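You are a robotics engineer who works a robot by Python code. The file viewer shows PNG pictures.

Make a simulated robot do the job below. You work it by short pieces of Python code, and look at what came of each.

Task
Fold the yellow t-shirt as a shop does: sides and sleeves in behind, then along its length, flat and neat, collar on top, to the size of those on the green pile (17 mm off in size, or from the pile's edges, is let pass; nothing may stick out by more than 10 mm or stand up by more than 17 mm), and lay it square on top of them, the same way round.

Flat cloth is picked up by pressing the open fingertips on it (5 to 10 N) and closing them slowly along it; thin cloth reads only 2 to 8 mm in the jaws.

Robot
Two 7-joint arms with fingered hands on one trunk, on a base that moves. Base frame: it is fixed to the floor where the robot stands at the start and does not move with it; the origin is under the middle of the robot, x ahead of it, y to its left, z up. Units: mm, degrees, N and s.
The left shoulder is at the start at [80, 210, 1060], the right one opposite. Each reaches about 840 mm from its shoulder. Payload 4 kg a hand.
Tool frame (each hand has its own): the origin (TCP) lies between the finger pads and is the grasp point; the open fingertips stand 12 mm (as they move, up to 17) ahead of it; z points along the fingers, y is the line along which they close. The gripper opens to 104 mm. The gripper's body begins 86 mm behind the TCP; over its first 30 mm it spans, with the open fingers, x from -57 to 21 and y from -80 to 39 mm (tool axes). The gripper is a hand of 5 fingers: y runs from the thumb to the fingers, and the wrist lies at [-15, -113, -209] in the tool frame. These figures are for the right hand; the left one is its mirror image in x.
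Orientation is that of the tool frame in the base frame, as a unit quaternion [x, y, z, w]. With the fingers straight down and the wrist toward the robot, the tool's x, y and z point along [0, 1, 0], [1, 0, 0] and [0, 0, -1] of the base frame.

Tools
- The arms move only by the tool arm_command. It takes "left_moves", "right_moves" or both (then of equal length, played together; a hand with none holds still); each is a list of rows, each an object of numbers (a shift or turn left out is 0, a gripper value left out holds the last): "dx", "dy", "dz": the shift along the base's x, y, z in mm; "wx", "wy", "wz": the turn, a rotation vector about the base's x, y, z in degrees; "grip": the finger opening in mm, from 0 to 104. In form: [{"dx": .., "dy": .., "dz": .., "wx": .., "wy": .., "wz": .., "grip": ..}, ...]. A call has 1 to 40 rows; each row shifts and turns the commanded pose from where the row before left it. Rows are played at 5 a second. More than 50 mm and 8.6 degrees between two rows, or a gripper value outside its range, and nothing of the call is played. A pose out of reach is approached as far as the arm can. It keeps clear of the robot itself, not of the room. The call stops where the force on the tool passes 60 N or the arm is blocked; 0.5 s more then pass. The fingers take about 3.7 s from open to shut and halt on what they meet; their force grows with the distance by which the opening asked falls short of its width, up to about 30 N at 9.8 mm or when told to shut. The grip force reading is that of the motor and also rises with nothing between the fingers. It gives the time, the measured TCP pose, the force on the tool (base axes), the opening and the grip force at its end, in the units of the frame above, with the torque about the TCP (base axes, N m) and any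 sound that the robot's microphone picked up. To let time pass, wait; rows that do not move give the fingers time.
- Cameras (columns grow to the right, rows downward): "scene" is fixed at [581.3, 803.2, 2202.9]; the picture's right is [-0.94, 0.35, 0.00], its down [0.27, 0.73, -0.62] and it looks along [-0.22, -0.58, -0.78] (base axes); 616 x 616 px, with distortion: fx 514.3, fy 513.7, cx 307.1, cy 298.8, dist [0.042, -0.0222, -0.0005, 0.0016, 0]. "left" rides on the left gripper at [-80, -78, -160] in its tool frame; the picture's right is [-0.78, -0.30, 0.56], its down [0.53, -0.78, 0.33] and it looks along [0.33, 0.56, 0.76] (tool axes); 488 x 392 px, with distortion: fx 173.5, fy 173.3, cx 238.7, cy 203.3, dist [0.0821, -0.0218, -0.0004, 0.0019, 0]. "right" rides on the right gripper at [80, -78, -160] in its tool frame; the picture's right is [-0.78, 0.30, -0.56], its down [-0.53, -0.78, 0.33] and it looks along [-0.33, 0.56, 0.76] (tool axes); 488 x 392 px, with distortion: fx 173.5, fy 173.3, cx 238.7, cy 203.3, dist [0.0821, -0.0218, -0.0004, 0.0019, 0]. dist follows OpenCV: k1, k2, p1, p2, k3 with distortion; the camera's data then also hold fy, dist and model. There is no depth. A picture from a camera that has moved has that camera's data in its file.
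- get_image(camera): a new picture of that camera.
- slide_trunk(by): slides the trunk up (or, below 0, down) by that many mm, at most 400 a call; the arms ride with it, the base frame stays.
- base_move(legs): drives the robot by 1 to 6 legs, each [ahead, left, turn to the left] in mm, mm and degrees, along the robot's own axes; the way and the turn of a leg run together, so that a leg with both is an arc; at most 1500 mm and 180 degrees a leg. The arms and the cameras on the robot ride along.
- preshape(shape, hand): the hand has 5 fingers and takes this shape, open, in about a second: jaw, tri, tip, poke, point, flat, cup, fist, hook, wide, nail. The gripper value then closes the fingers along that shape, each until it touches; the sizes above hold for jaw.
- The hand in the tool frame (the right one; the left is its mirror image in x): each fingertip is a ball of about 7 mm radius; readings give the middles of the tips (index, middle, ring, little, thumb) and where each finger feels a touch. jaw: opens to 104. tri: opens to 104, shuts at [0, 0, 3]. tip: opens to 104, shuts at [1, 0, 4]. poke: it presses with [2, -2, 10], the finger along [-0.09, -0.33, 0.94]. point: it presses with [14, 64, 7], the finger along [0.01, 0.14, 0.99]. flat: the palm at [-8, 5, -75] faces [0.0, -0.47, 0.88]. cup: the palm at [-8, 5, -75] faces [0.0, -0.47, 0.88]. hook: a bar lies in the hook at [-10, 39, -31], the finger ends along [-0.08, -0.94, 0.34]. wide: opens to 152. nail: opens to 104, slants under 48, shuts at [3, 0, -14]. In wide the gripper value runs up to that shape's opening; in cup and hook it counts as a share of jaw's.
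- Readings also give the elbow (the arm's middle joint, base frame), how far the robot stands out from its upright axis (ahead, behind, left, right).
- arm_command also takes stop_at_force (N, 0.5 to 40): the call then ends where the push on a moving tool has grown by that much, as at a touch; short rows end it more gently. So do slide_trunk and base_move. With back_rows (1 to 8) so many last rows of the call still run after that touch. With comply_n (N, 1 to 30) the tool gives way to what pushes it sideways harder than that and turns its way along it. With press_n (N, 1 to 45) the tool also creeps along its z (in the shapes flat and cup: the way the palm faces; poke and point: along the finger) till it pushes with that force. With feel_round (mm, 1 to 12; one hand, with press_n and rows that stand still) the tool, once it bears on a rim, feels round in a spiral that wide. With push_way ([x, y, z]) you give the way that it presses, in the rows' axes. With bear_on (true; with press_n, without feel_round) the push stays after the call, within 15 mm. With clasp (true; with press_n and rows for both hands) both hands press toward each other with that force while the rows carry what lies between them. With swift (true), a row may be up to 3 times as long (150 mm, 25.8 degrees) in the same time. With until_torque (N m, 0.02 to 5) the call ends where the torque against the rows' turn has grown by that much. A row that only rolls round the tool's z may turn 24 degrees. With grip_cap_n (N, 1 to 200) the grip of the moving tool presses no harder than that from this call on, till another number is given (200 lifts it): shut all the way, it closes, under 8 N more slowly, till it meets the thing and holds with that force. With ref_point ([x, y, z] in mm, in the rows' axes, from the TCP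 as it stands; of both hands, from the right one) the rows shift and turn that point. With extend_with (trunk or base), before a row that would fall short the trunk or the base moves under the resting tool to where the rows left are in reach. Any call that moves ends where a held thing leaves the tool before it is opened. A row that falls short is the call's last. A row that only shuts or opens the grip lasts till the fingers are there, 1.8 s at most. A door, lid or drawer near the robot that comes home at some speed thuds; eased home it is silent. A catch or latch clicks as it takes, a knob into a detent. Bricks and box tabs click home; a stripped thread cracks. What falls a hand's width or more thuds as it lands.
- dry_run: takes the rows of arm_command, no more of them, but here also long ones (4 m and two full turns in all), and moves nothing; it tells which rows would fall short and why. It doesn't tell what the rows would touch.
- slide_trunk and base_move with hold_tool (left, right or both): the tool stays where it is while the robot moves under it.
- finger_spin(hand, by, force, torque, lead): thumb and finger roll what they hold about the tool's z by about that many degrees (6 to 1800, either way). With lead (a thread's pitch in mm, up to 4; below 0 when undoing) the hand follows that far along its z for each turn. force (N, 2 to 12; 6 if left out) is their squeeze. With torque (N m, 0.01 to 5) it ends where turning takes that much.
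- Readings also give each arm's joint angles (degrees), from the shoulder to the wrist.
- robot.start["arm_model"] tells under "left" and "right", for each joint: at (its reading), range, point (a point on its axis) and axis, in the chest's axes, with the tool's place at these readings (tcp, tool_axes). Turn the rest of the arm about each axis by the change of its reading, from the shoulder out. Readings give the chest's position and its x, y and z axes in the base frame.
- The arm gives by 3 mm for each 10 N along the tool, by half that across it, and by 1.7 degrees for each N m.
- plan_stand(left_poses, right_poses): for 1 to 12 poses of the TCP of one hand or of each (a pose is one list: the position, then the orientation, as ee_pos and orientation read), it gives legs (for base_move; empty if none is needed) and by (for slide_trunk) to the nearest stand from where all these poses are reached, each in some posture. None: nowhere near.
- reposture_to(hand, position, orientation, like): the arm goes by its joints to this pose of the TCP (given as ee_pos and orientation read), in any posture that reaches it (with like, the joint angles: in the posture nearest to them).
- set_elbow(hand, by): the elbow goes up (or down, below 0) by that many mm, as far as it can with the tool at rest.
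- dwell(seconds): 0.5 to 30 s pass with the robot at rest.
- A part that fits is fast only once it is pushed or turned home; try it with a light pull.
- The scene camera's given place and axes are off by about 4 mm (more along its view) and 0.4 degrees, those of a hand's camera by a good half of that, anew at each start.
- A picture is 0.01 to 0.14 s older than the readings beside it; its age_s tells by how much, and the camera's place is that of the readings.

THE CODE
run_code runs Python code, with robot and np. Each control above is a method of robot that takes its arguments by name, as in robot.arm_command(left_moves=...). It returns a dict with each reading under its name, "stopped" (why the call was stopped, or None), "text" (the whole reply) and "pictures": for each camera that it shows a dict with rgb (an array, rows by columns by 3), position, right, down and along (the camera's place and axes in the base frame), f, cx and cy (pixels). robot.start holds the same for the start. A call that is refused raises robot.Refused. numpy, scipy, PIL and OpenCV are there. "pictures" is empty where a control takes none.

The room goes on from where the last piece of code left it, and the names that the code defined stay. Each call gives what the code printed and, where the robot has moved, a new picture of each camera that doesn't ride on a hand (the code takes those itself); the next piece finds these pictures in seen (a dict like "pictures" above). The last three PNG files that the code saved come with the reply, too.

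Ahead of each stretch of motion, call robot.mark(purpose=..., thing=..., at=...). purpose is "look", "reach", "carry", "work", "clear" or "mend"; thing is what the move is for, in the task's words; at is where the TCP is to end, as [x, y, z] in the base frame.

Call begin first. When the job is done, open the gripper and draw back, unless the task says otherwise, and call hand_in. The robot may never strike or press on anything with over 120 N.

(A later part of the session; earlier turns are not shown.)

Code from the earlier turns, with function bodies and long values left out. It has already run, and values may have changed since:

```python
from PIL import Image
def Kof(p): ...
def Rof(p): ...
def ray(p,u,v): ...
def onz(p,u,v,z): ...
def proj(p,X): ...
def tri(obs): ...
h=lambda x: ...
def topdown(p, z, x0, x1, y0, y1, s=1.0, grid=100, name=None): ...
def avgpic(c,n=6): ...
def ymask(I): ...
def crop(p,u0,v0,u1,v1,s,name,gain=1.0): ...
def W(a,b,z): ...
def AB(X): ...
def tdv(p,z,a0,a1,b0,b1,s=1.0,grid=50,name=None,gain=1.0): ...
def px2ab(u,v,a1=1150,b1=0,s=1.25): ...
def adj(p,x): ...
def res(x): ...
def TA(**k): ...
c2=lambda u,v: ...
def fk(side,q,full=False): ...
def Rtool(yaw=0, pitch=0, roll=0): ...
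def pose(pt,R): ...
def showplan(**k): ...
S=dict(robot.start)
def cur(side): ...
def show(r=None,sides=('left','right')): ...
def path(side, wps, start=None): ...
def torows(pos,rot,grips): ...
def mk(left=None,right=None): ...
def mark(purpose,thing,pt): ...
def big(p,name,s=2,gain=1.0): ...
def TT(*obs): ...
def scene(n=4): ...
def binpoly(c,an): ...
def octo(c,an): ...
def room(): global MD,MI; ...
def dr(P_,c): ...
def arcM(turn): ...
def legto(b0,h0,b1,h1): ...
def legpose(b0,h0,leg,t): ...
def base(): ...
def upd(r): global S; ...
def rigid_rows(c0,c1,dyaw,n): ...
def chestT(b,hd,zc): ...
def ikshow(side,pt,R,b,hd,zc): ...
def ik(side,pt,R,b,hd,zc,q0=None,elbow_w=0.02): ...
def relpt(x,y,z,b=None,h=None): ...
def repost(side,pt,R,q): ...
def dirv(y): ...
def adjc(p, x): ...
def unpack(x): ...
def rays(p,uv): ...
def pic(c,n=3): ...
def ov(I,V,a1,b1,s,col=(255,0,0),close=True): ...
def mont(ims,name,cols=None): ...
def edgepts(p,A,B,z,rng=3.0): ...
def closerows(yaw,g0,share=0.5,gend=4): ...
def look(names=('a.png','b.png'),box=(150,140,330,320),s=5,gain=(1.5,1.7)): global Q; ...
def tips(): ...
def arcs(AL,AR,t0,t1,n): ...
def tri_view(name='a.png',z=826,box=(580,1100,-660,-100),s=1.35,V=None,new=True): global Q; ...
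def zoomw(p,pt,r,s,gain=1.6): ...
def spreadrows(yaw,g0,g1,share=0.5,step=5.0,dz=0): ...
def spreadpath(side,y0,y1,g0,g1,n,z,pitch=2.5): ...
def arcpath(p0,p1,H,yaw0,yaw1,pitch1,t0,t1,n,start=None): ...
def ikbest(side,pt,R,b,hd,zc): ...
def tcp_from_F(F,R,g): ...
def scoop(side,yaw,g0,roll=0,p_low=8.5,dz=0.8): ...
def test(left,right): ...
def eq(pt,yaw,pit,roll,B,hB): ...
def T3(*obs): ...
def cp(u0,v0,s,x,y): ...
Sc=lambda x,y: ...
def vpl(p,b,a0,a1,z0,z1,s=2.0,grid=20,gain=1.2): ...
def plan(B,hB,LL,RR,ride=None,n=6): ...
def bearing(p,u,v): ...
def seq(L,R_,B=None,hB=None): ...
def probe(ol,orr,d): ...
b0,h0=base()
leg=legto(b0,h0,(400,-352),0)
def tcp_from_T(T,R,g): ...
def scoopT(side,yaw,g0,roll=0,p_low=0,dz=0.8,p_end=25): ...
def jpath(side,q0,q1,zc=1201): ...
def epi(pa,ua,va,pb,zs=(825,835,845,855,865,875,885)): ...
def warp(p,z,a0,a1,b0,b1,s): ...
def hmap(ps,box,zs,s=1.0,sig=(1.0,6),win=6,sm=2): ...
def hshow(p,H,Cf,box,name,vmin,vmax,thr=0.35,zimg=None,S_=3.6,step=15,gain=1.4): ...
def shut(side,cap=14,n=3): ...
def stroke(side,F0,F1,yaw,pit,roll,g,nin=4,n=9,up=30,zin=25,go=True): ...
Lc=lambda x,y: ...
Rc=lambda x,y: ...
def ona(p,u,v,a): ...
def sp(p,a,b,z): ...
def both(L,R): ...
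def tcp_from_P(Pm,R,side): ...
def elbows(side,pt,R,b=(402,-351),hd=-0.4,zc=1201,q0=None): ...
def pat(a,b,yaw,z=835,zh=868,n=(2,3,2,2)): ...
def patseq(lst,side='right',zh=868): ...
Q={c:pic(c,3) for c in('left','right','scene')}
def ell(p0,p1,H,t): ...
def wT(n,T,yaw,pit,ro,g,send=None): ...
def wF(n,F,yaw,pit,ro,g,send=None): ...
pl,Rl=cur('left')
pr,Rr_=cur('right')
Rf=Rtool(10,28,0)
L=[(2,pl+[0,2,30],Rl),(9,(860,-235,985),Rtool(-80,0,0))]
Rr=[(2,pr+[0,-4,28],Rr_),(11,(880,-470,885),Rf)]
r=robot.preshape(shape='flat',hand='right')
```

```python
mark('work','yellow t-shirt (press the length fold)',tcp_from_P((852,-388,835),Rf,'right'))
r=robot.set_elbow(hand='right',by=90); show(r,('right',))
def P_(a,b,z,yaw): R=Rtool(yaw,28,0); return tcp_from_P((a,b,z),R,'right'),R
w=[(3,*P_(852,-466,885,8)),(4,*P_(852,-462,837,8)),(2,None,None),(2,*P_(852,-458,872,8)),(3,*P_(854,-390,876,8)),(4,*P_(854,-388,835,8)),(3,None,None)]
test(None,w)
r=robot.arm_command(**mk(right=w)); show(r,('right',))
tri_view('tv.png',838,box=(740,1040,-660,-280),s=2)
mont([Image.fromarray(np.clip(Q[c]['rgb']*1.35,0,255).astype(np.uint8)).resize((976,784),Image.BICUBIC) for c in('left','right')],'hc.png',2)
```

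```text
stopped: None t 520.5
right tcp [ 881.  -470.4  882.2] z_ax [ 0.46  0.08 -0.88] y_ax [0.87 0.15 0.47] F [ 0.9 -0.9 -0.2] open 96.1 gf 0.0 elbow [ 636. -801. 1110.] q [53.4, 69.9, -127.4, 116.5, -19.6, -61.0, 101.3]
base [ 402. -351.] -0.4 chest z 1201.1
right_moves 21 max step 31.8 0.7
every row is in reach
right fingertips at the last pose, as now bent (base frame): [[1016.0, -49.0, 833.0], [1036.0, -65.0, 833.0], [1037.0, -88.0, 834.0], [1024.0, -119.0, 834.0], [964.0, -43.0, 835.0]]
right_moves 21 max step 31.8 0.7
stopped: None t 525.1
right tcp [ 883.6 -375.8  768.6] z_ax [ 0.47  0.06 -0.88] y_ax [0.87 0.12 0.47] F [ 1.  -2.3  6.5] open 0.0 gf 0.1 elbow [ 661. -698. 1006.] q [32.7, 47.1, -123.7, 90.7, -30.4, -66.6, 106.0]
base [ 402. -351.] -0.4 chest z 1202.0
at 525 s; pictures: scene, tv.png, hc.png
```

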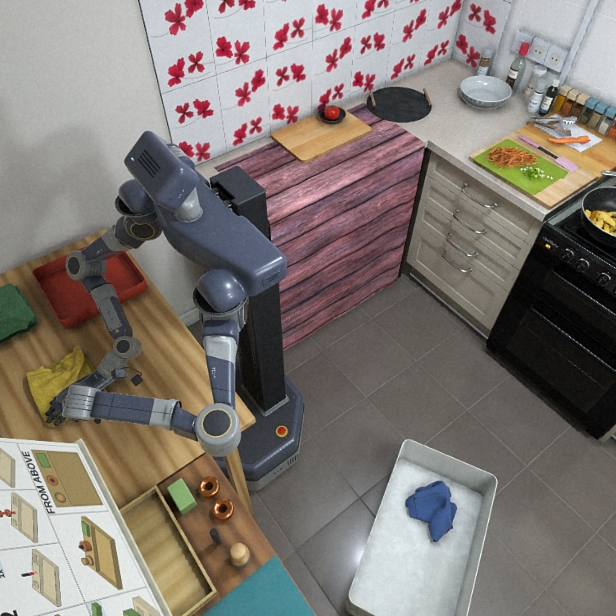

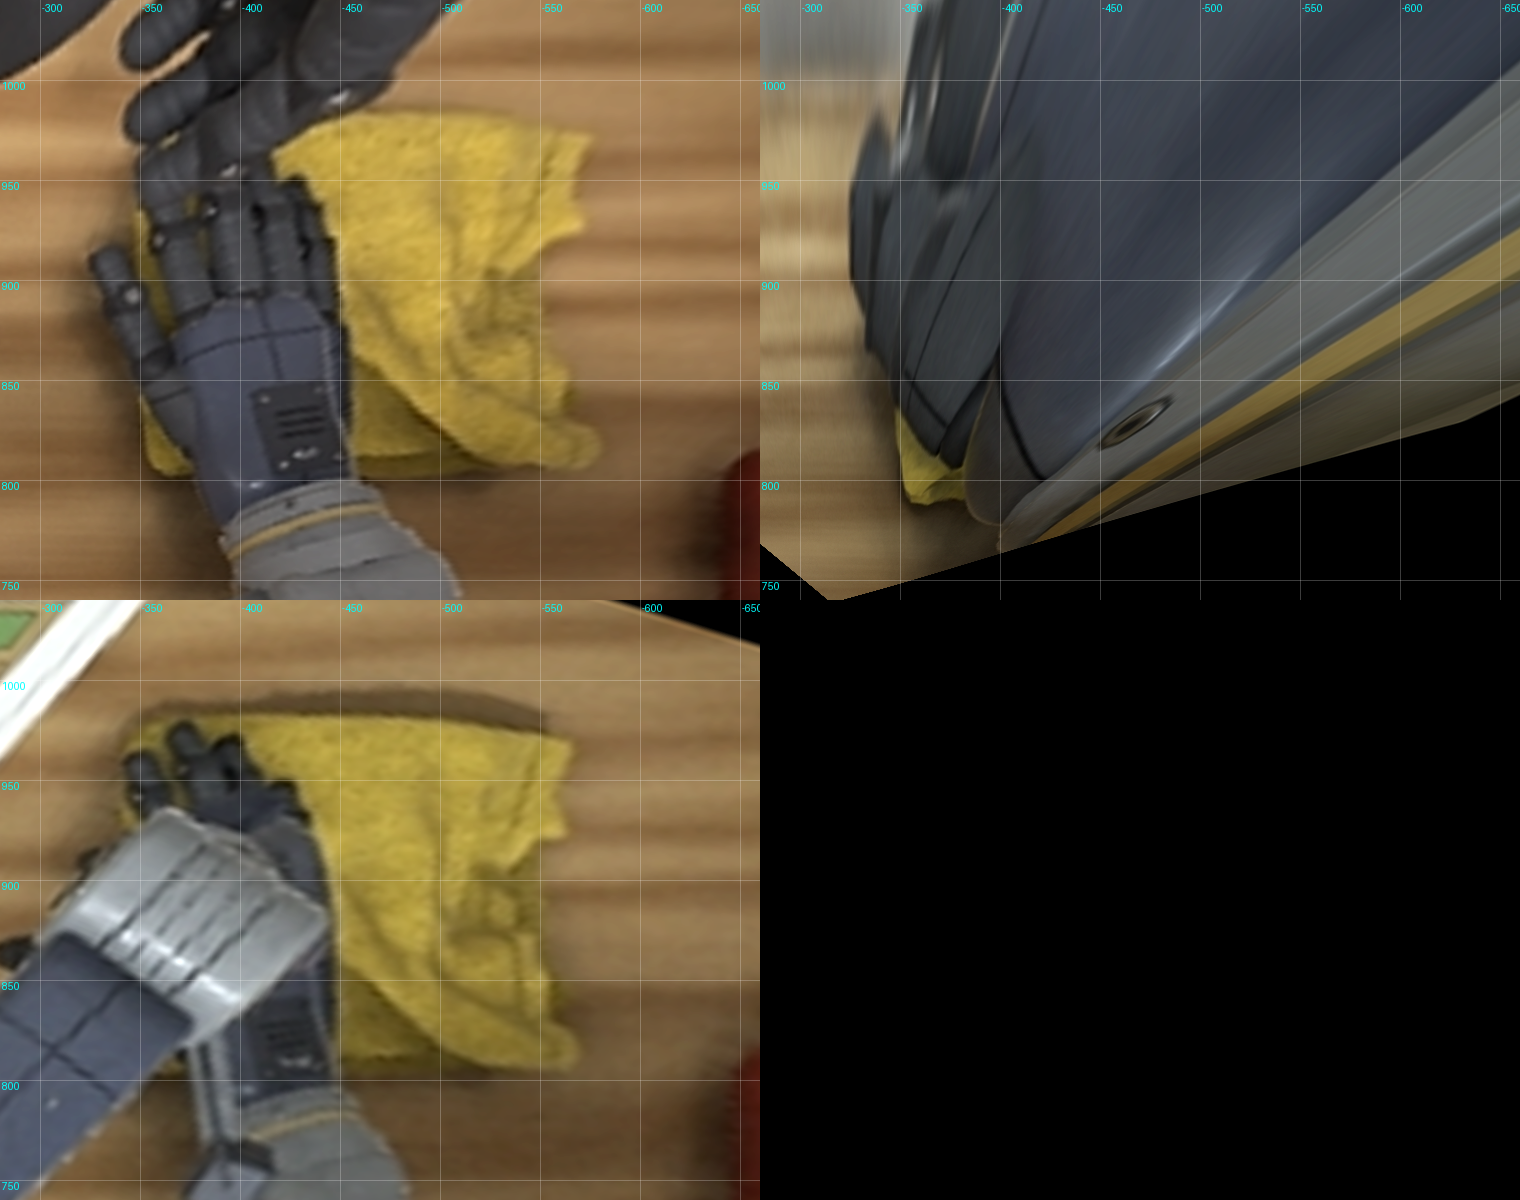

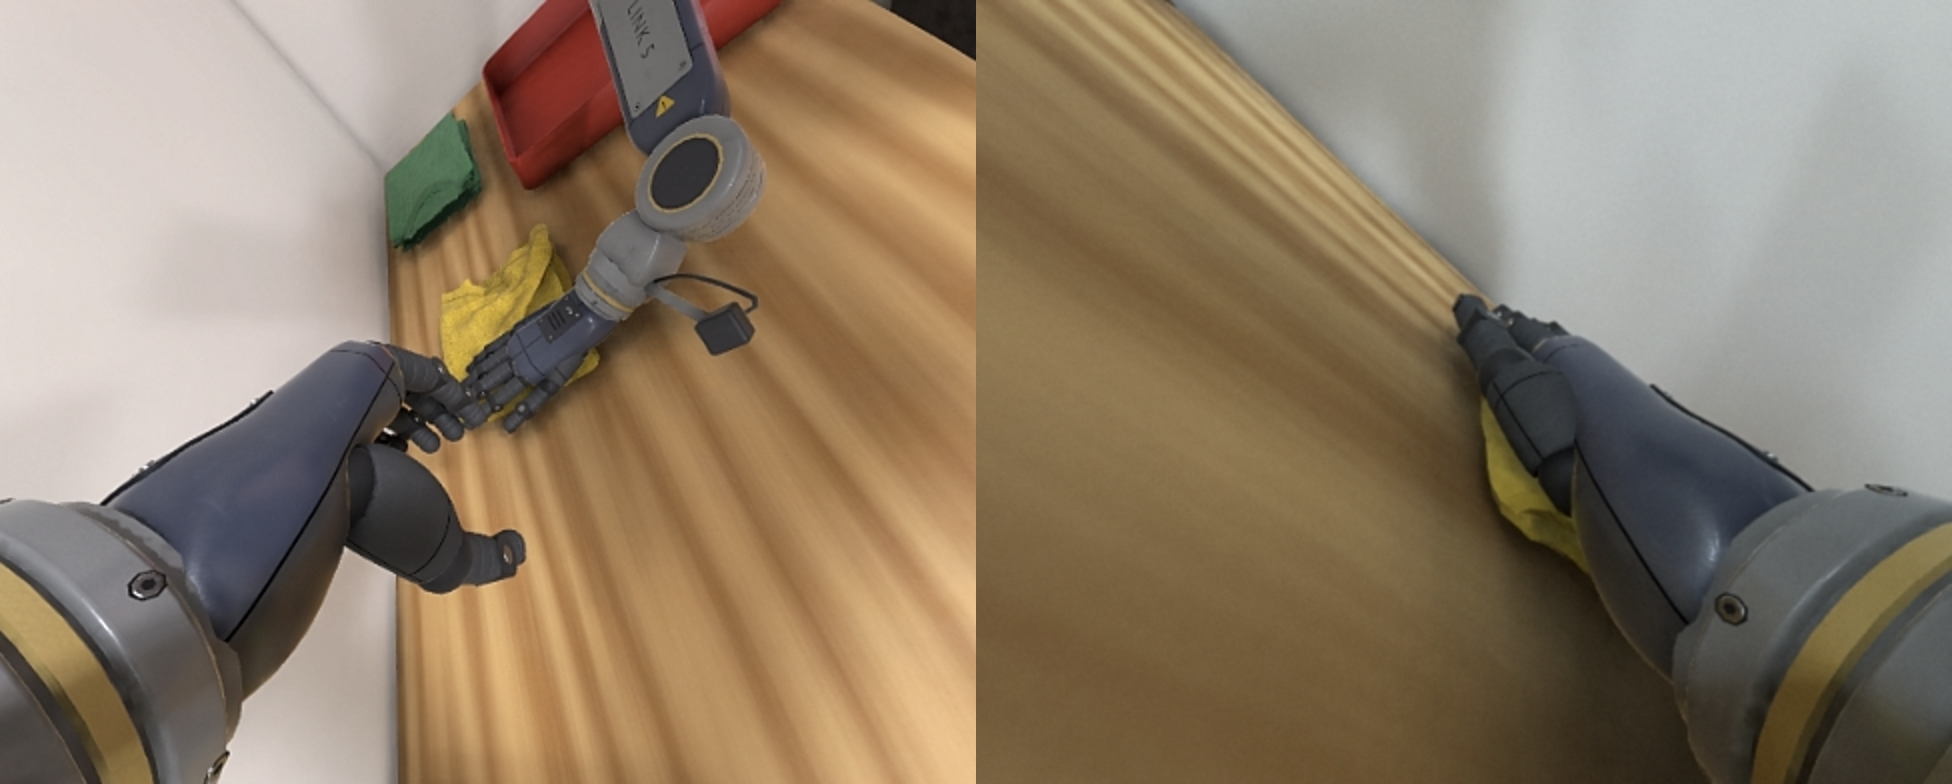

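```python
def traj(rl=0,rr=0):
    # (b,z,pitchL) for the pinch line; a near/far
    T=[(836,955,-556,838,-27),(838,957,-560,930,-20),(850,969,-610,1030,-8),(880,999,-740,1095,5),(900,1019,-900,1090,18),(901,1020,-985,1065,27),(901,1020,-985,1040,29),(901,1020,-920,1040,31),(901,1020,-840,1010,33),(901,1020,-775,945,36),(901,1020,-738,882,38)]
    L=[];Rr=[]
    for i,(an,af,b,z,p) in enumerate(T):
        u=min(1,i/4)
        L.append(((af,b,z),Rtool(-89,p,rl*u))); Rr.append(((an,b,z),Rtool(91,-p*(1.3 if p>0 and z>1000 else 1),-rr*u)))
    return L,Rr
print(AB(Rtool(91,0,-12)[:,2]).round(2),AB(Rtool(-89,0,12)[:,2]).round(2))
for hd,rl,rr in [(-34,10,12),(-40,10,14)]:
    print('heading',hd)
    L,Rr=traj(rl,rr)
    for side,TT in(('left',L),('right',Rr)):
        q=np.array([10,80,-100,80,90,-55,-20.]) if side=='left' else np.array([30,70,-110,50,-18,78,90.])
        for pt,R in TT:
            q,e1,e2,el=ik(side,pt,R,(441,-489),hd,1201,q0=q,elbow_w=0.003)
            print(side[0],pt,q.round(),round(e1,1),round(e2,1),el.round())
```

```text
[ 0.21  0.   -0.98] [ 0.21  0.   -0.98]
heading -34
l (955, -556, 838) [  49.   76. -101.   85.   80.  -68.  -17.] 0.0 0.0 [ 901. -263. 1134.]
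l (957, -560, 930) [ 53.  69. -77.  94.  73. -87. -19.] 0.0 0.0 [ 879. -246. 1089.]
l (969, -610, 1030) [ 47.  73. -61.  93.  77. -90. -18.] 0.0 0.0 [ 896. -275. 1105.]
l (999, -740, 1095) [ 30.  80. -55.  75.  76. -78. -20.] 0.0 0.0 [ 917. -362. 1137.]
l (1019, -900, 1090) [  8.  81. -53.  47.  74. -57. -32.] 0.0 0.0 [ 896. -470. 1143.]
l (1020, -985, 1065) [ -6.  81. -44.  24.  81. -44. -53.] 0.0 0.0 [ 857. -536. 1141.]
l (1020, -985, 1040) [ -6.  77. -42.  25.  83. -41. -57.] 0.0 0.0 [ 855. -531. 1121.]
l (1020, -920, 1040) [  9.  68. -45.  49.  79. -44. -48.] 0.0 0.0 [ 875. -461. 1074.]
l (1020, -840, 1010) [ 24.  57. -50.  66.  81. -45. -51.] 0.0 0.0 [ 867. -385. 1028.]
l (1020, -775, 945) [ 34.  44. -50.  71.  87. -48. -68.] 0.0 0.0 [ 821. -341.  976.]
l (1020, -738, 882) [ 38.  35. -46.  67.  93. -52. -85.] 0.0 0.0 [ 782. -332.  947.]
r (836, -556, 838) [  -2.   72. -114.   52.  -15.   59.   70.] 0.0 0.0 [ 622. -875. 1119.]
r (838, -560, 930) [   1.   91. -118.   68.  -11.   52.   79.] 0.0 0.0 [ 624. -891. 1219.]
r (850, -610, 1030) [   6.  105. -107.   72.  -26.   59.   98.] 0.0 0.0 [ 597. -904. 1286.]
r (880, -740, 1095) [ 11. 105. -90.  59. -49.  82. 101.] 0.0 0.0 [ 579. -924. 1281.]
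r (900, -900, 1090) [ 14. 105. -92.  45. -63.  88.  87.] 0.0 0.0 [ 569. -932. 1281.]
r (901, -985, 1065) [  14.  105. -102.   40.  -67.   83.   80.] 0.0 0.0 [ 567. -932. 1285.]
r (901, -985, 1040) [  14.  105. -108.   44.  -66.   77.   82.] 0.0 0.0 [ 566. -932. 1287.]
r (901, -920, 1040) [  13.  105. -102.   56.  -75.   77.   97.] 0.0 0.0 [ 571. -928. 1285.]
r (901, -840, 1010) [   6.  105. -106.   64.  -79.   73.  113.] 0.0 0.0 [ 597. -904. 1286.]
r (901, -775, 945) [  -0.  104. -118.   66.  -70.   60.  116.] 0.0 0.0 [ 619. -880. 1283.]
r (901, -738, 882) [  -6.   95. -118.   65.  -81.   58.  125.] 0.0 0.0 [ 643. -861. 1236.]
heading -40
l (955, -556, 838) [  60.   75. -101.   90.   77.  -70.  -17.] 0.0 0.0 [ 903. -261. 1126.]
l (957, -560, 930) [ 64.  69. -79.  99.  73. -87. -19.] 0.0 0.0 [ 882. -245. 1089.]
l (969, -610, 1030) [ 57.  71. -61.  98.  77. -91. -18.] 0.0 0.0 [ 900. -279. 1096.]
l (999, -740, 1095) [ 39.  78. -54.  81.  76. -80. -18.] 0.0 0.0 [ 927. -365. 1128.]
l (1019, -900, 1090) [ 19.  79. -54.  56.  73. -58. -28.] 0.0 0.0 [ 914. -467. 1132.]
l (1020, -985, 1065) [  6.  77. -48.  37.  78. -44. -43.] 0.0 0.0 [ 884. -527. 1122.]
l (1020, -985, 1040) [  6.  73. -47.  38.  80. -41. -48.] 0.0 0.0 [ 880. -521. 1102.]
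l (1020, -920, 1040) [ 19.  65. -48.  58.  75. -45. -43.] 0.0 0.0 [ 889. -459. 1061.]
l (1020, -840, 1010) [ 34.  54. -51.  73.  79. -47. -48.] 0.0 0.0 [ 872. -388. 1016.]
l (1020, -775, 945) [ 45.  41. -52.  76.  86. -49. -66.] 0.0 0.0 [ 820. -345.  966.]
l (1020, -738, 882) [ 49.  32. -48.  72.  91. -54. -84.] 0.0 0.0 [ 777. -340.  938.]
r (836, -556, 838) [ -12.   72. -114.   44.  -12.   64.   69.] 0.0 0.0 [ 611. -851. 1119.]
r (838, -560, 930) [  -8.   90. -118.   61.  -10.   55.   78.] 0.0 0.0 [ 610. -874. 1214.]
r (850, -610, 1030) [  -2.  104. -108.   66.  -25.   62.   95.] 0.0 0.0 [ 584. -890. 1281.]
r (880, -740, 1095) [  2. 105. -92.  53. -48.  82.  97.] 0.0 0.0 [ 567. -907. 1281.]
r (900, -900, 1090) [  4. 105. -95.  38. -61.  87.  83.] 0.0 0.0 [ 560. -913. 1282.]
r (901, -985, 1065) [   4.  105. -108.   32.  -62.   81.   76.] 0.0 0.0 [ 561. -910. 1287.]
r (901, -985, 1040) [   4.  105. -114.   37.  -60.   75.   78.] 0.0 0.0 [ 560. -911. 1288.]
r (901, -920, 1040) [   4.  105. -105.   50.  -73.   75.   94.] 0.0 0.0 [ 561. -911. 1286.]
r (901, -840, 1010) [  -2.  105. -109.   59.  -77.   71.  110.] 0.0 0.0 [ 582. -889. 1287.]
r (901, -775, 945) [  -8.  102. -118.   62.  -70.   59.  113.] 0.0 0.0 [ 602. -869. 1275.]
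r (901, -738, 882) [ -13.   94. -118.   60.  -81.   57.  122.] 0.0 0.0 [ 625. -848. 1230.]
at 525 s; pictures: none, as the robot has not moved
```

```python
pr,Rr_=cur('right')
Rr=[(2,pr+[0,-2,45],Rr_),(11,(836,-605,905),Rtool(91,28,0))]
L=[(3,None,None),(10,(925,-445,940),Rtool(-89,-15,0),56)]
test(L,Rr)
b0,h0=base(); leg=legto(b0,h0,(441,-489),-38); print(leg)
from matplotlib.path import Path as _P
for t in np.linspace(0,1,7):
    c,h=legpose(b0,h0,leg,t); print(c.round(),round(h,1),'counter',round(np.linalg.norm(c-[180,-595])),'bucket',round(np.linalg.norm(c-[750,-750])-122),'leg',round(np.linalg.norm(c-[555,-82])))
print({k:v for k,v in S.items() if 'stand' in k or 'out' in k})
```

```text
left_moves 13 max step 38.6 1.8
right_moves 13 max step 36.8 7.5
every row is in reach

Traceback (most recent call last):
  File "code246", line 5, in <module>
    b0,h0=base(); leg=legto(b0,h0,(441,-489),-38); print(leg)
                      ~~~~~^^^^^^^^^^^^^^^^^^^^^^
  File "code17", line 15, in legto
    v=np.linalg.solve(arcM(h1-h0),R2(-h0)@(np.array(b1,float)-b0)); return [round(float(v[0]),1),round(float(v[1]),1),round(float(h1-h0),1)]
                                  ~~^^^^^
TypeError: 'numpy.ndarray' object is not callable
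at 525 s; pictures: scene
```

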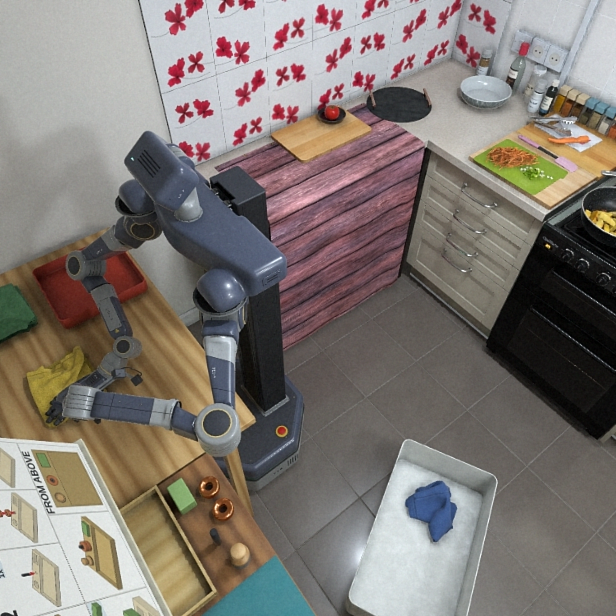

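```python
def R2(d):
    c,s=np.cos(np.radians(d)),np.sin(np.radians(d)); return np.array([[c,-s],[s,c]])
b0,h0=base(); leg=legto(b0,h0,(441,-489),-38); print(b0,h0,leg)
for t in np.linspace(0,1,7):
    c,h=legpose(b0,h0,leg,t); print(c.round(),round(h,1),'counter',round(np.linalg.norm(c-[180,-595])),'bucket',round(np.linalg.norm(c-[750,-750])-122),'leg',round(np.linalg.norm(c-[555,-82])))
print(list(S.keys()))
print(r['text'][-900:])
```

```text
[ 401.79616079 -350.60253162] -0.40000000000000213 [84.0, -119.9, -37.6]
[ 402. -351.] -0.4 counter 330 bucket 408 leg 309
[ 415. -371.] -6.7 counter 324 bucket 384 leg 322
[ 425. -393.] -12.9 counter 317 bucket 360 leg 338
[ 433. -417.] -19.2 counter 309 bucket 338 leg 356
[ 438. -440.] -25.5 counter 301 bucket 317 leg 377
[ 441. -465.] -31.7 counter 292 bucket 299 leg 399
[ 441. -489.] -38.0 counter 282 bucket 283 leg 423
['stopped', 'text', 'time', 'left_ee_pos', 'left_orientation', 'left_wrist_force', 'left_moment', 'left_opening', 'left_finger_force', 'left_shape', 'left_fingertips', 'left_joint angles', 'left_elbow', 'right_ee_pos', 'right_orientation', 'right_wrist_force', 'right_moment', 'right_opening', 'right_finger_force', 'right_shape', 'right_fingertips', 'right_joint angles', 'right_elbow', 'trunk travel left (down, up)', 'robot x, y, heading', 'stands out', 'chest position', 'chest axes', 'pictures', 'arm_model', "left joints allow a turn about the tool's z of", "right joints allow a turn about the tool's z of", 'left_mean force', 'right_mean force', 'right hand out of reach, approached as far as the arm can', 'cut short', 'stopped in row 16 (left hand)', 'stopped in row 7 (left hand)', 'stopped in row 8 (right hand)', 'right_still pressing with', 'stopped in row 6 (left hand)', 'stopped in row 6 (right hand)', 'stopped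 in row 9 (right hand)']
 angles: [51.5, 85.0, -86.9, 96.1, 107.8, -63.5, -39.9]
left_elbow: [591.0, 297.0, 1175.0]
right_ee_pos: [955.9, -91.0, 768.6]
right_orientation: [0.517, 0.821, 0.205, 0.131]
right_wrist_force: [1.6, -1.9, 6.5]
right_mean force: [1.27, -1.88, 6.15]
right_moment: [0.1, 0.36, 0.59]
right_opening: 0.0
right_finger_force: 0.1
right_shape: flat
right_fingertips: [[11.6, 97.3, -25.0], [-11.7, 105.7, -19.5], [-33.8, 97.2, -23.1], [-54.7, 75.5, -35.8], [39.1, 57.3, -47.1]]
right_joint angles: [32.7, 47.1, -123.7, 90.7, -30.4, -66.6, 106.0]
right_elbow: [841.0, -466.0, 1006.0]
right joints allow a turn about the tool's z of: [120.0, -190.0]
trunk travel left (down, up): [-577.0, 263.0]
robot x, y, heading: [489.0, -212.7, 17.2]
stands out: [580.0, 270.0, 530.0, 410.0]
chest position: [489.5, -212.0, 1202.0]
chest axes: [[0.9547, 0.2975, -0.0021], [-0.2975, 0.9547, -0.0006], [0.0018, 0.0012, 1.0]]
at 525 s; pictures: none, as the robot has not moved
```

```python
mark('reach','yellow t-shirt (open end, to carry it)',(836,-560,840))
r=robot.arm_command(**mk(left=L,right=Rr)); show(r)
r=robot.preshape(shape='jaw',hand='right'); upd(r)
b0,h0=base(); leg=legto(b0,h0,(441,-489),-38)
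r=robot.base_move(legs=[leg],hold_tool='both'); show(r); print(r['text'][:300])
tri_view('tv.png',835,box=(740,1040,-660,-280),s=2)
mont([Image.fromarray(np.clip(Q[c]['rgb']*1.35,0,255).astype(np.uint8)).resize((976,784),Image.BICUBIC) for c in('left','right')],'hc.png',2)
```

```text
left_moves 13 max step 38.6 1.8
right_moves 13 max step 36.8 7.5
stopped: None t 529.3
left tcp [ 925.1 -447.2  939.6] z_ax [-0.    0.26 -0.97] y_ax [ 0.02 -0.97 -0.26] F [ 0.2  1.1 -1.7] open 55.4 gf 0.1 elbow [ 782. -133. 1192.] q [-1.9, 87.9, -93.0, 53.1, 102.9, -68.1, -36.6]
right tcp [ 835.7 -606.2  902.9] z_ax [-0.01  0.46 -0.89] y_ax [-0.01  0.89  0.46] F [-0.7 -2.5 -0.1] open 96.1 gf 0.1 elbow [ 564. -838. 1121.] q [68.7, 73.6, -102.2, 68.7, -35.2, 80.7, 75.3]
base [ 402. -351.] -0.4 chest z 1201.6
stopped: None t 536.1
left tcp [ 924.  -451.1  940.3] z_ax [-0.01  0.26 -0.97] y_ax [ 0.01 -0.97 -0.26] F [ 0.8 -0.8 -0.7] open 55.4 gf 0.0 elbow [ 802. -128. 1214.] q [89.9, 91.7, -97.9, 111.1, 101.0, -63.1, -33.8]
right tcp [ 834.5 -610.   903.2] z_ax [-0.01  0.47 -0.88] y_ax [-0.01  0.88  0.47] F [-1.6 -2.4  0.2] open 99.0 gf 0.0 elbow [ 575. -906. 1109.] q [2.5, 71.4, -95.0, 54.3, -34.5, 70.0, 82.8]
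base [ 436. -491.] -38.1 chest z 1202.3
time: 536.1
left_ee_pos: [1017.2, -150.6, 940.3]
left_orientation: [0.979, 0.156, -0.022, -0.127]
left_wrist_force: [1.0, -0.5, -0.7]
left_moment: [0.21, -0.07, -0.19]
left_opening: 55.4
left_finger_force: 0.0
left_shape: jaw
left_fingertips: [[-5.4, 35.4, 4.3], [10.5, 33.6, 4.8], [28.3, 36.2, 0.8],
at 536 s; pictures: scene, tv.png, hc.png
```

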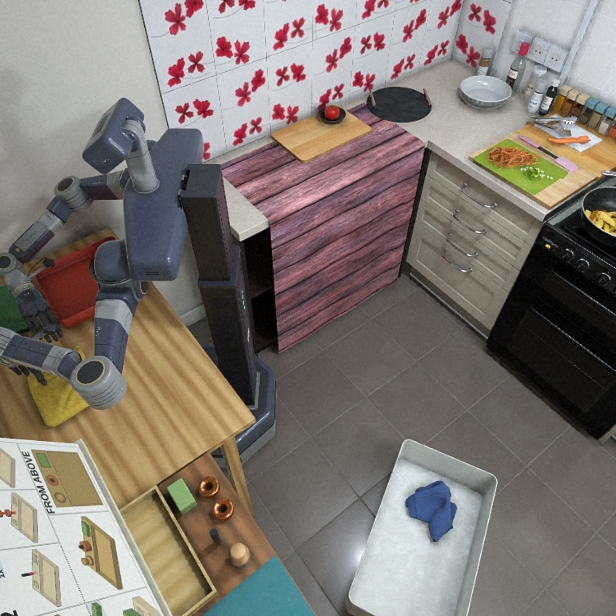

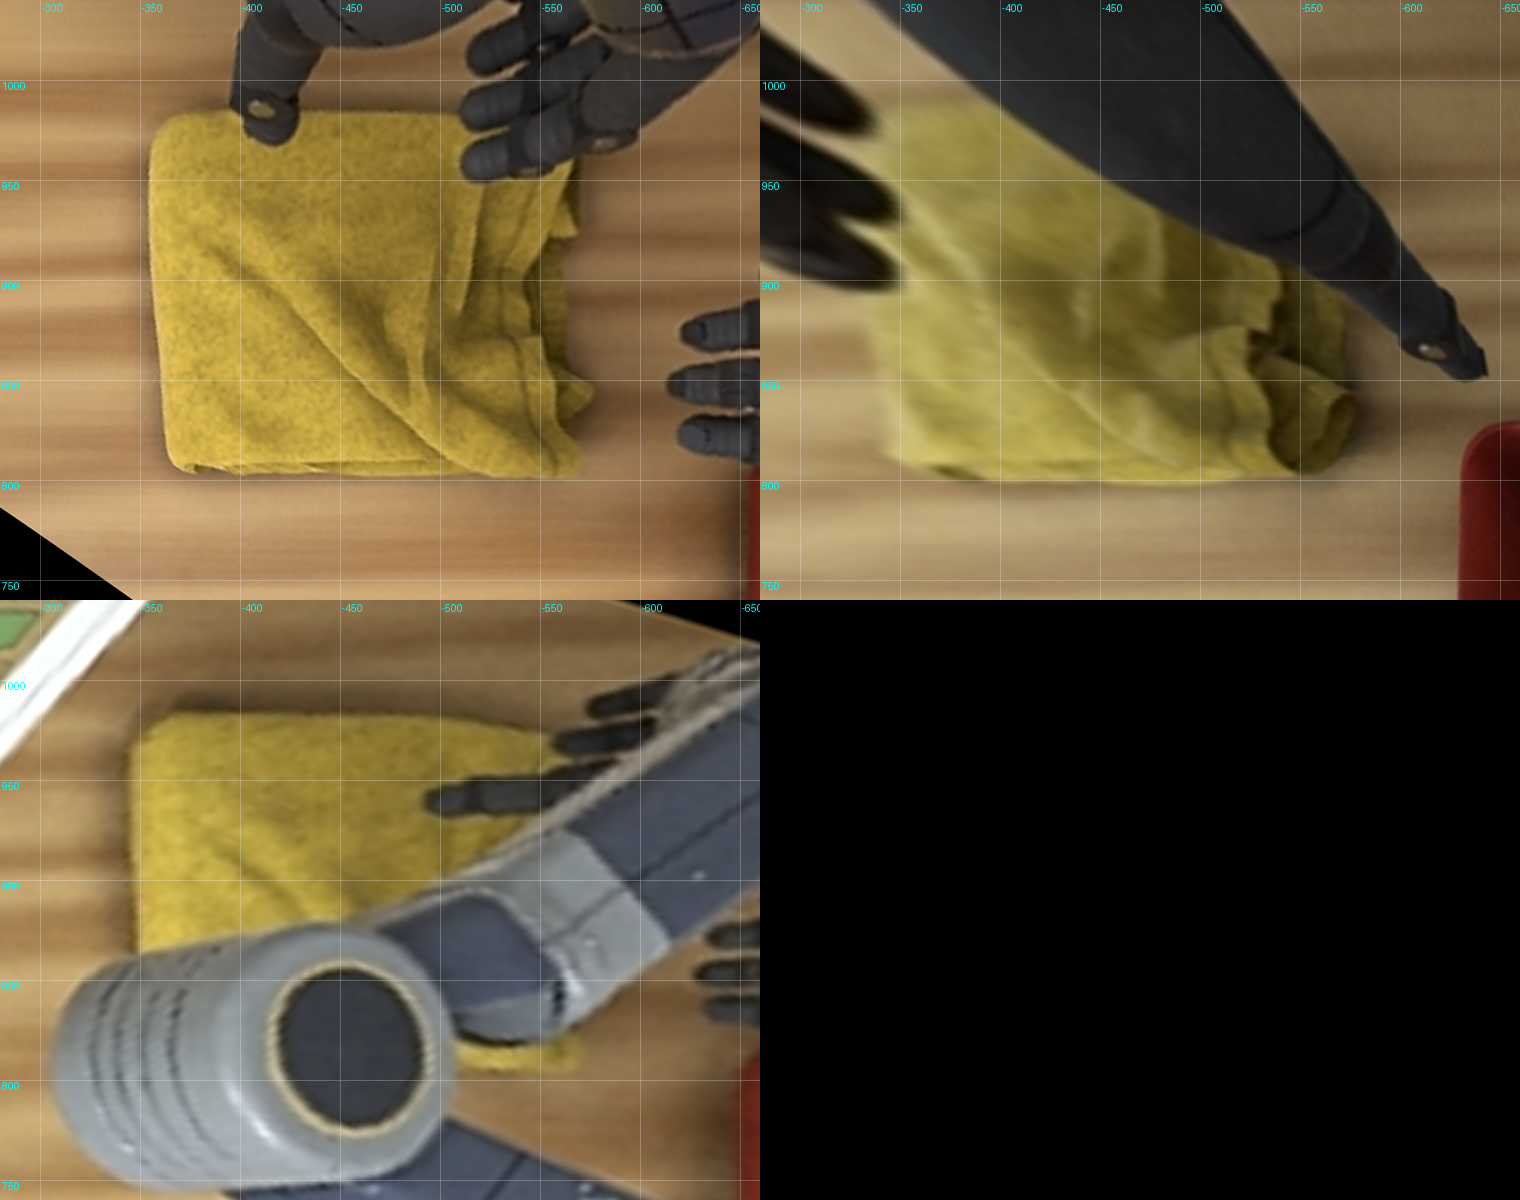

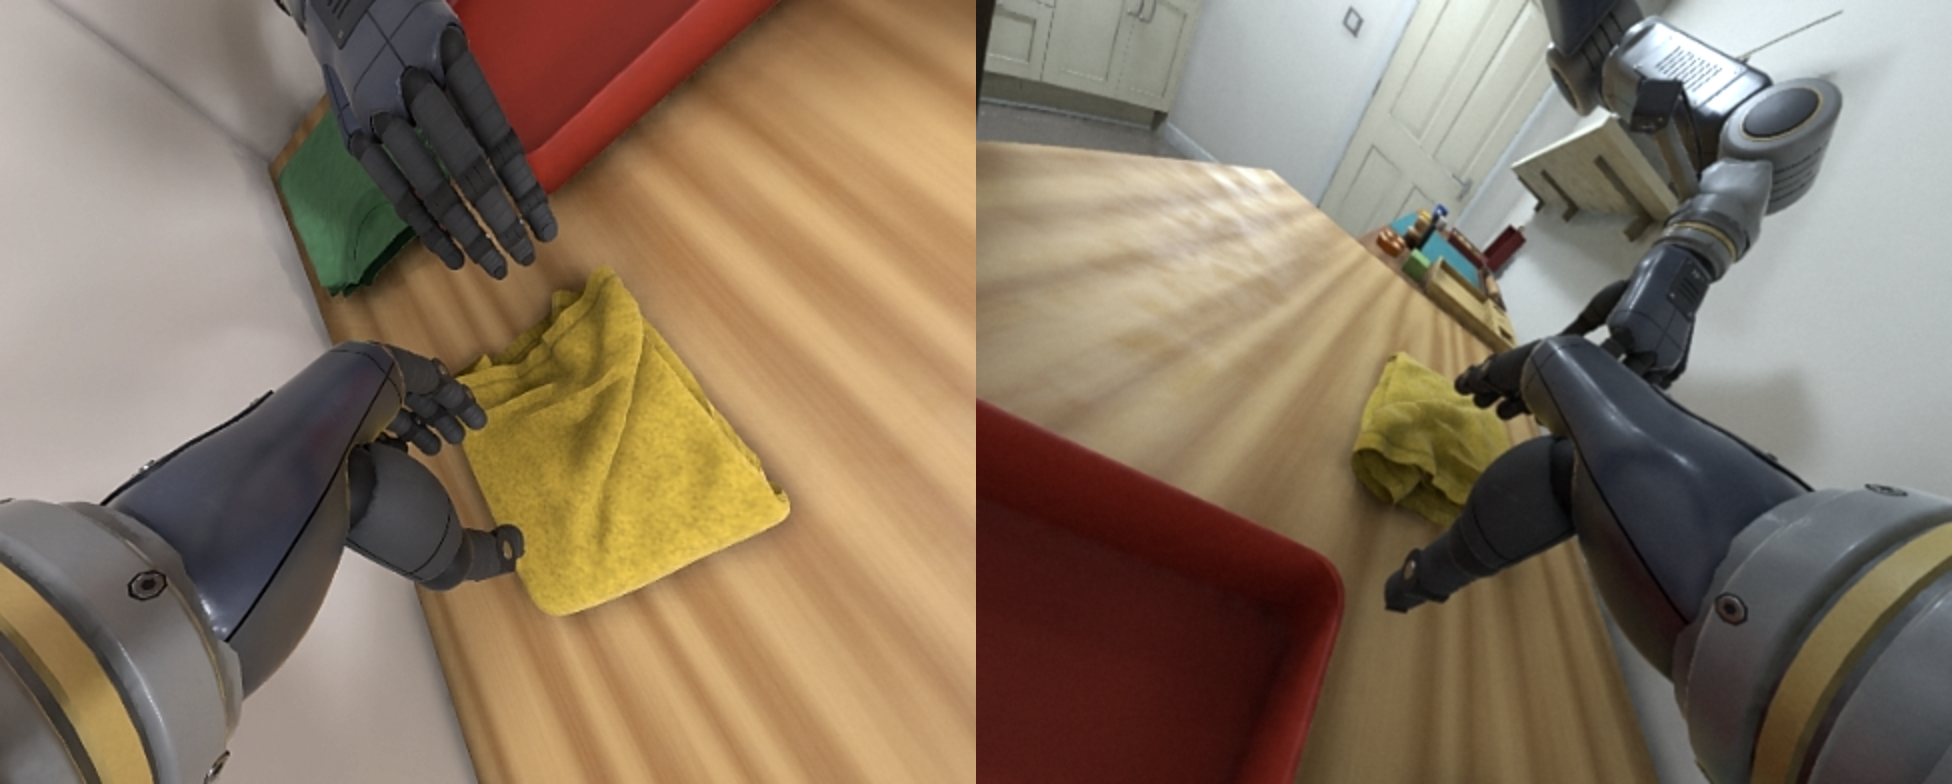

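```python
L_,R_,S_=Q['left'],Q['right'],Q['scene']
for c in Q: print(c,AB(Q[c]['position']).round())
ims=[tdv(Q[c],885,740,880,-720,-580,4,grid=20,gain=1.5) for c in('left','right','scene')]
mont(ims,'t.png',3)
crop(R_,175,165,285,275,10,'c.png',1.9)
crop(L_,215,120,335,220,10,'a.png',1.3)
```

```text
left [ 845. -422. 1113.]
right [ 760. -750. 1012.]
scene [ 797.  592. 2208.]
at 536 s; pictures: t.png, c.png, a.png
```

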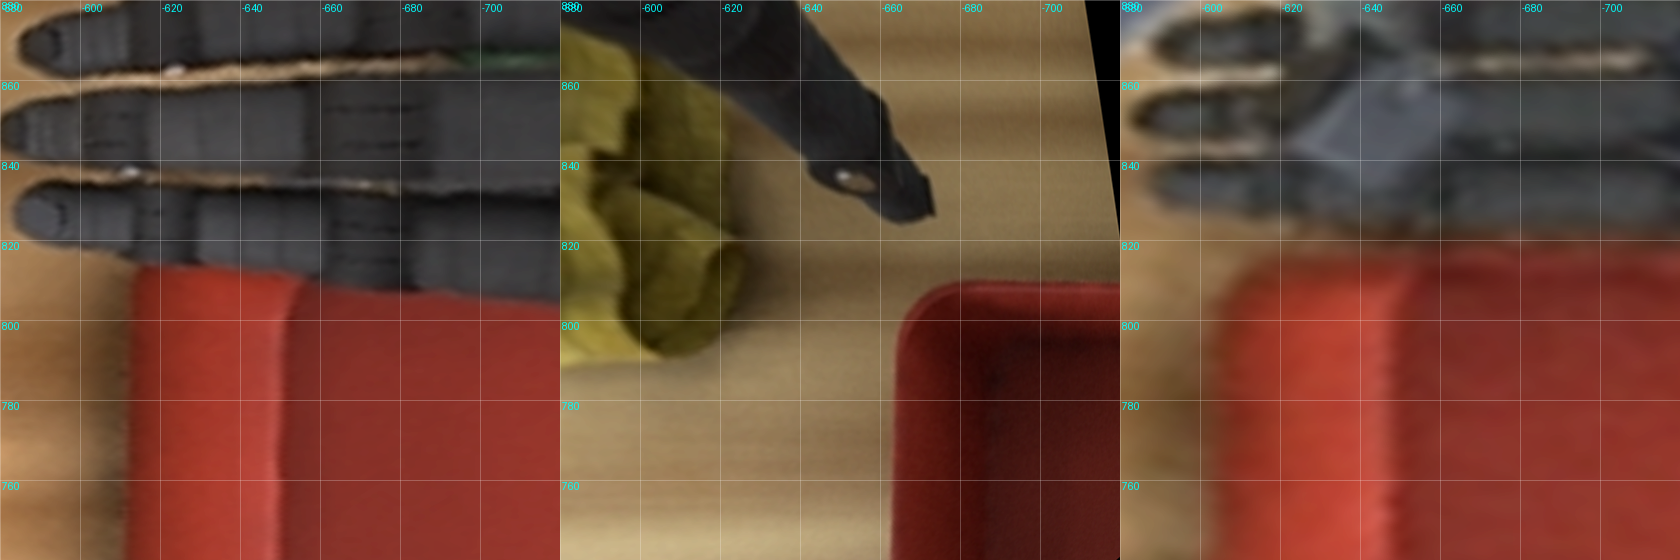

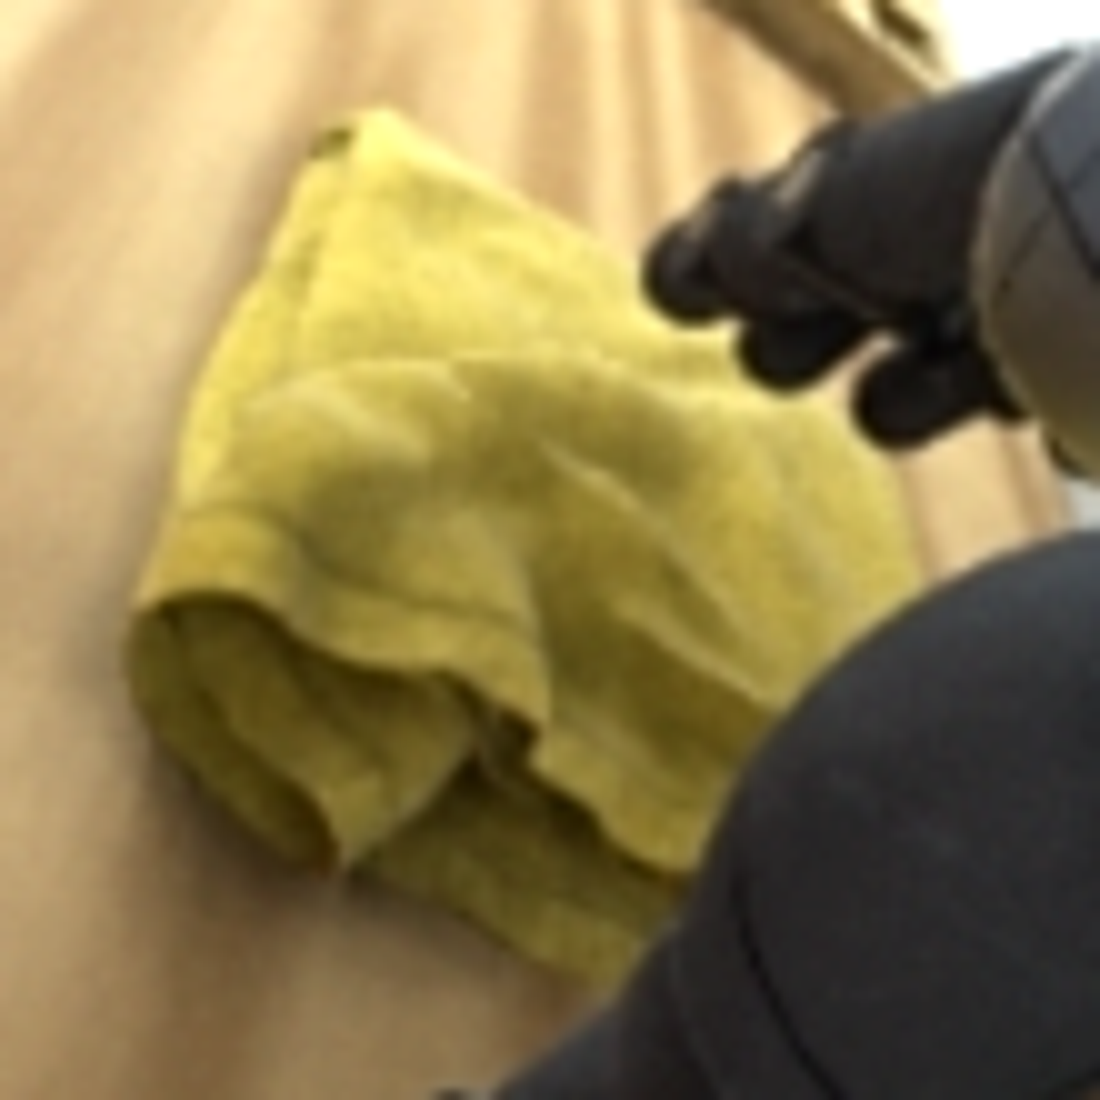

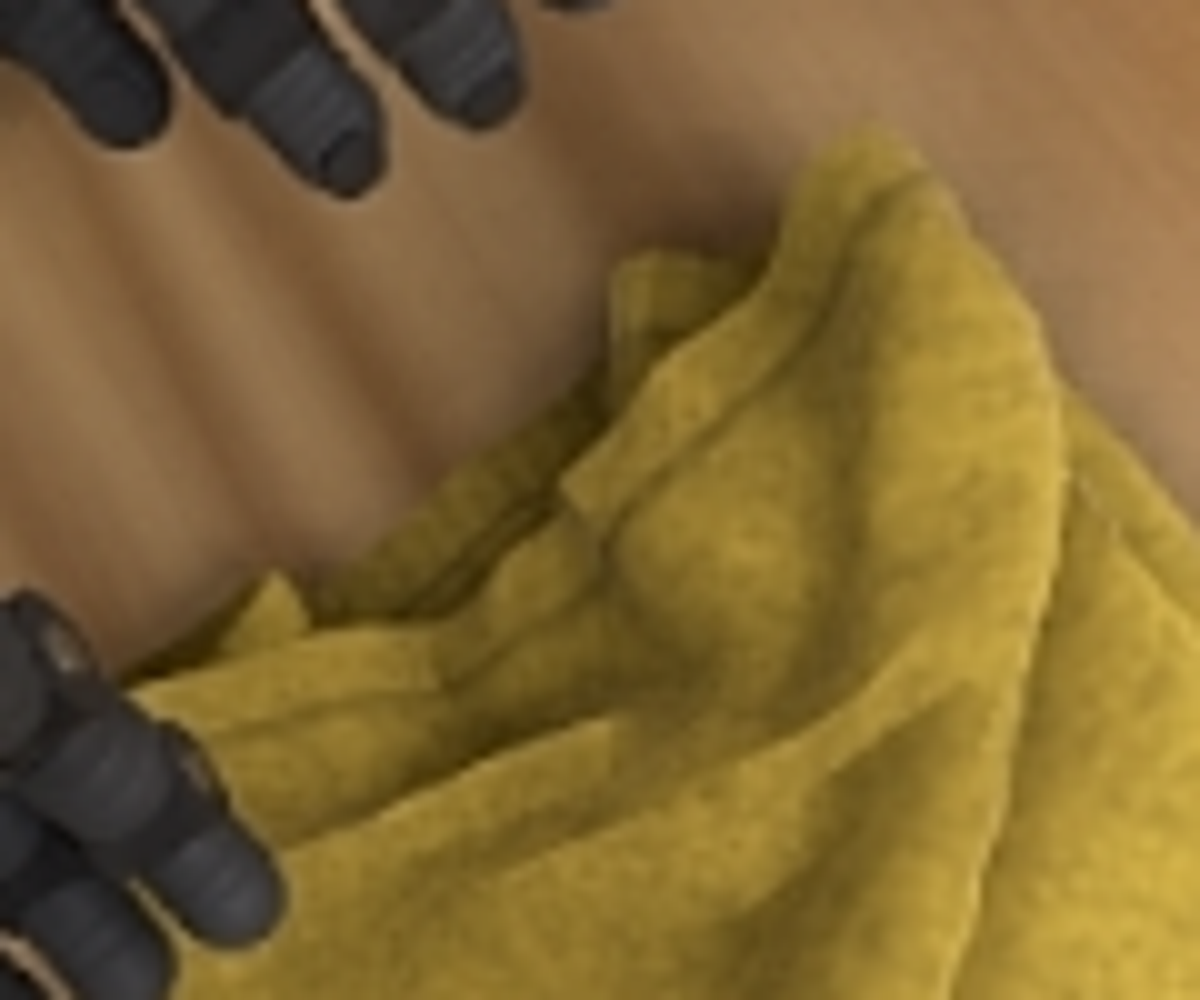

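```python
L=[wF(5,(868,-418,872),-89,-14,0,55),wF(4,(862,-414,835),-89,-14,0,55),(2,None,None)]
Rr=[wT(6,(839,-612,862),91,28,0,70,64),wT(5,(839,-591,830.5),91,28,0,64)]
test(L,Rr)
mark('reach','yellow t-shirt (near shoulder corner)',Rr[-1][1])
r=robot.arm_command(**mk(left=L,right=Rr)); show(r); tips()
Q={c:pic(c,3) for c in('left','right','scene')}
crop(Q['right'],170,170,280,290,10,'c.png',1.9)
crop(Q['left'],200,90,340,240,7,'a.png',1.3)
```

```text
left_moves 11 max step 27.9 0.2
right_moves 11 max step 8.4 0.1
every row is in reach

left_moves 11 max step 27.9 0.2
right_moves 11 max step 8.4 0.1
stopped: None t 538.7
left tcp [ 861.8 -382.7  848.8] z_ax [-0.    0.23 -0.97] y_ax [ 0.02 -0.97 -0.23] F [ 1.7 -0.5  4.8] open 55.1 gf 0.1 elbow [ 743.  -98. 1235.] q [103.2, 93.9, -124.4, 117.6, 96.1, -39.6, -46.9]
right tcp [ 838.3 -557.1  851.1] z_ax [-0.01  0.47 -0.88] y_ax [-0.01  0.88  0.47] F [-1.7 -2.7  1.3] open 64.4 gf 0.0 elbow [ 594. -867. 1080.] q [-6.2, 65.4, -94.9, 47.5, -35.0, 65.7, 78.5]
base [ 436. -491.] -38.1 chest z 1203.1
left [[-6.1, 34.1, 4.4], [11.7, 33.3, 4.0], [27.9, 35.1, 0.0], [41.9, 38.2, -12.5], [-0.8, -36.1, 3.2]] None
right [[6.1, 39.2, 3.5], [-10.3, 39.2, 4.8], [-27.1, 40.1, 0.0], [-42.9, 42.3, -11.7], [-0.1, -40.4, 2.4]] [None, None, None, None, [3.7, -44.7, 11.2]]
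at 539 s; pictures: scene, c.png, a.png
```

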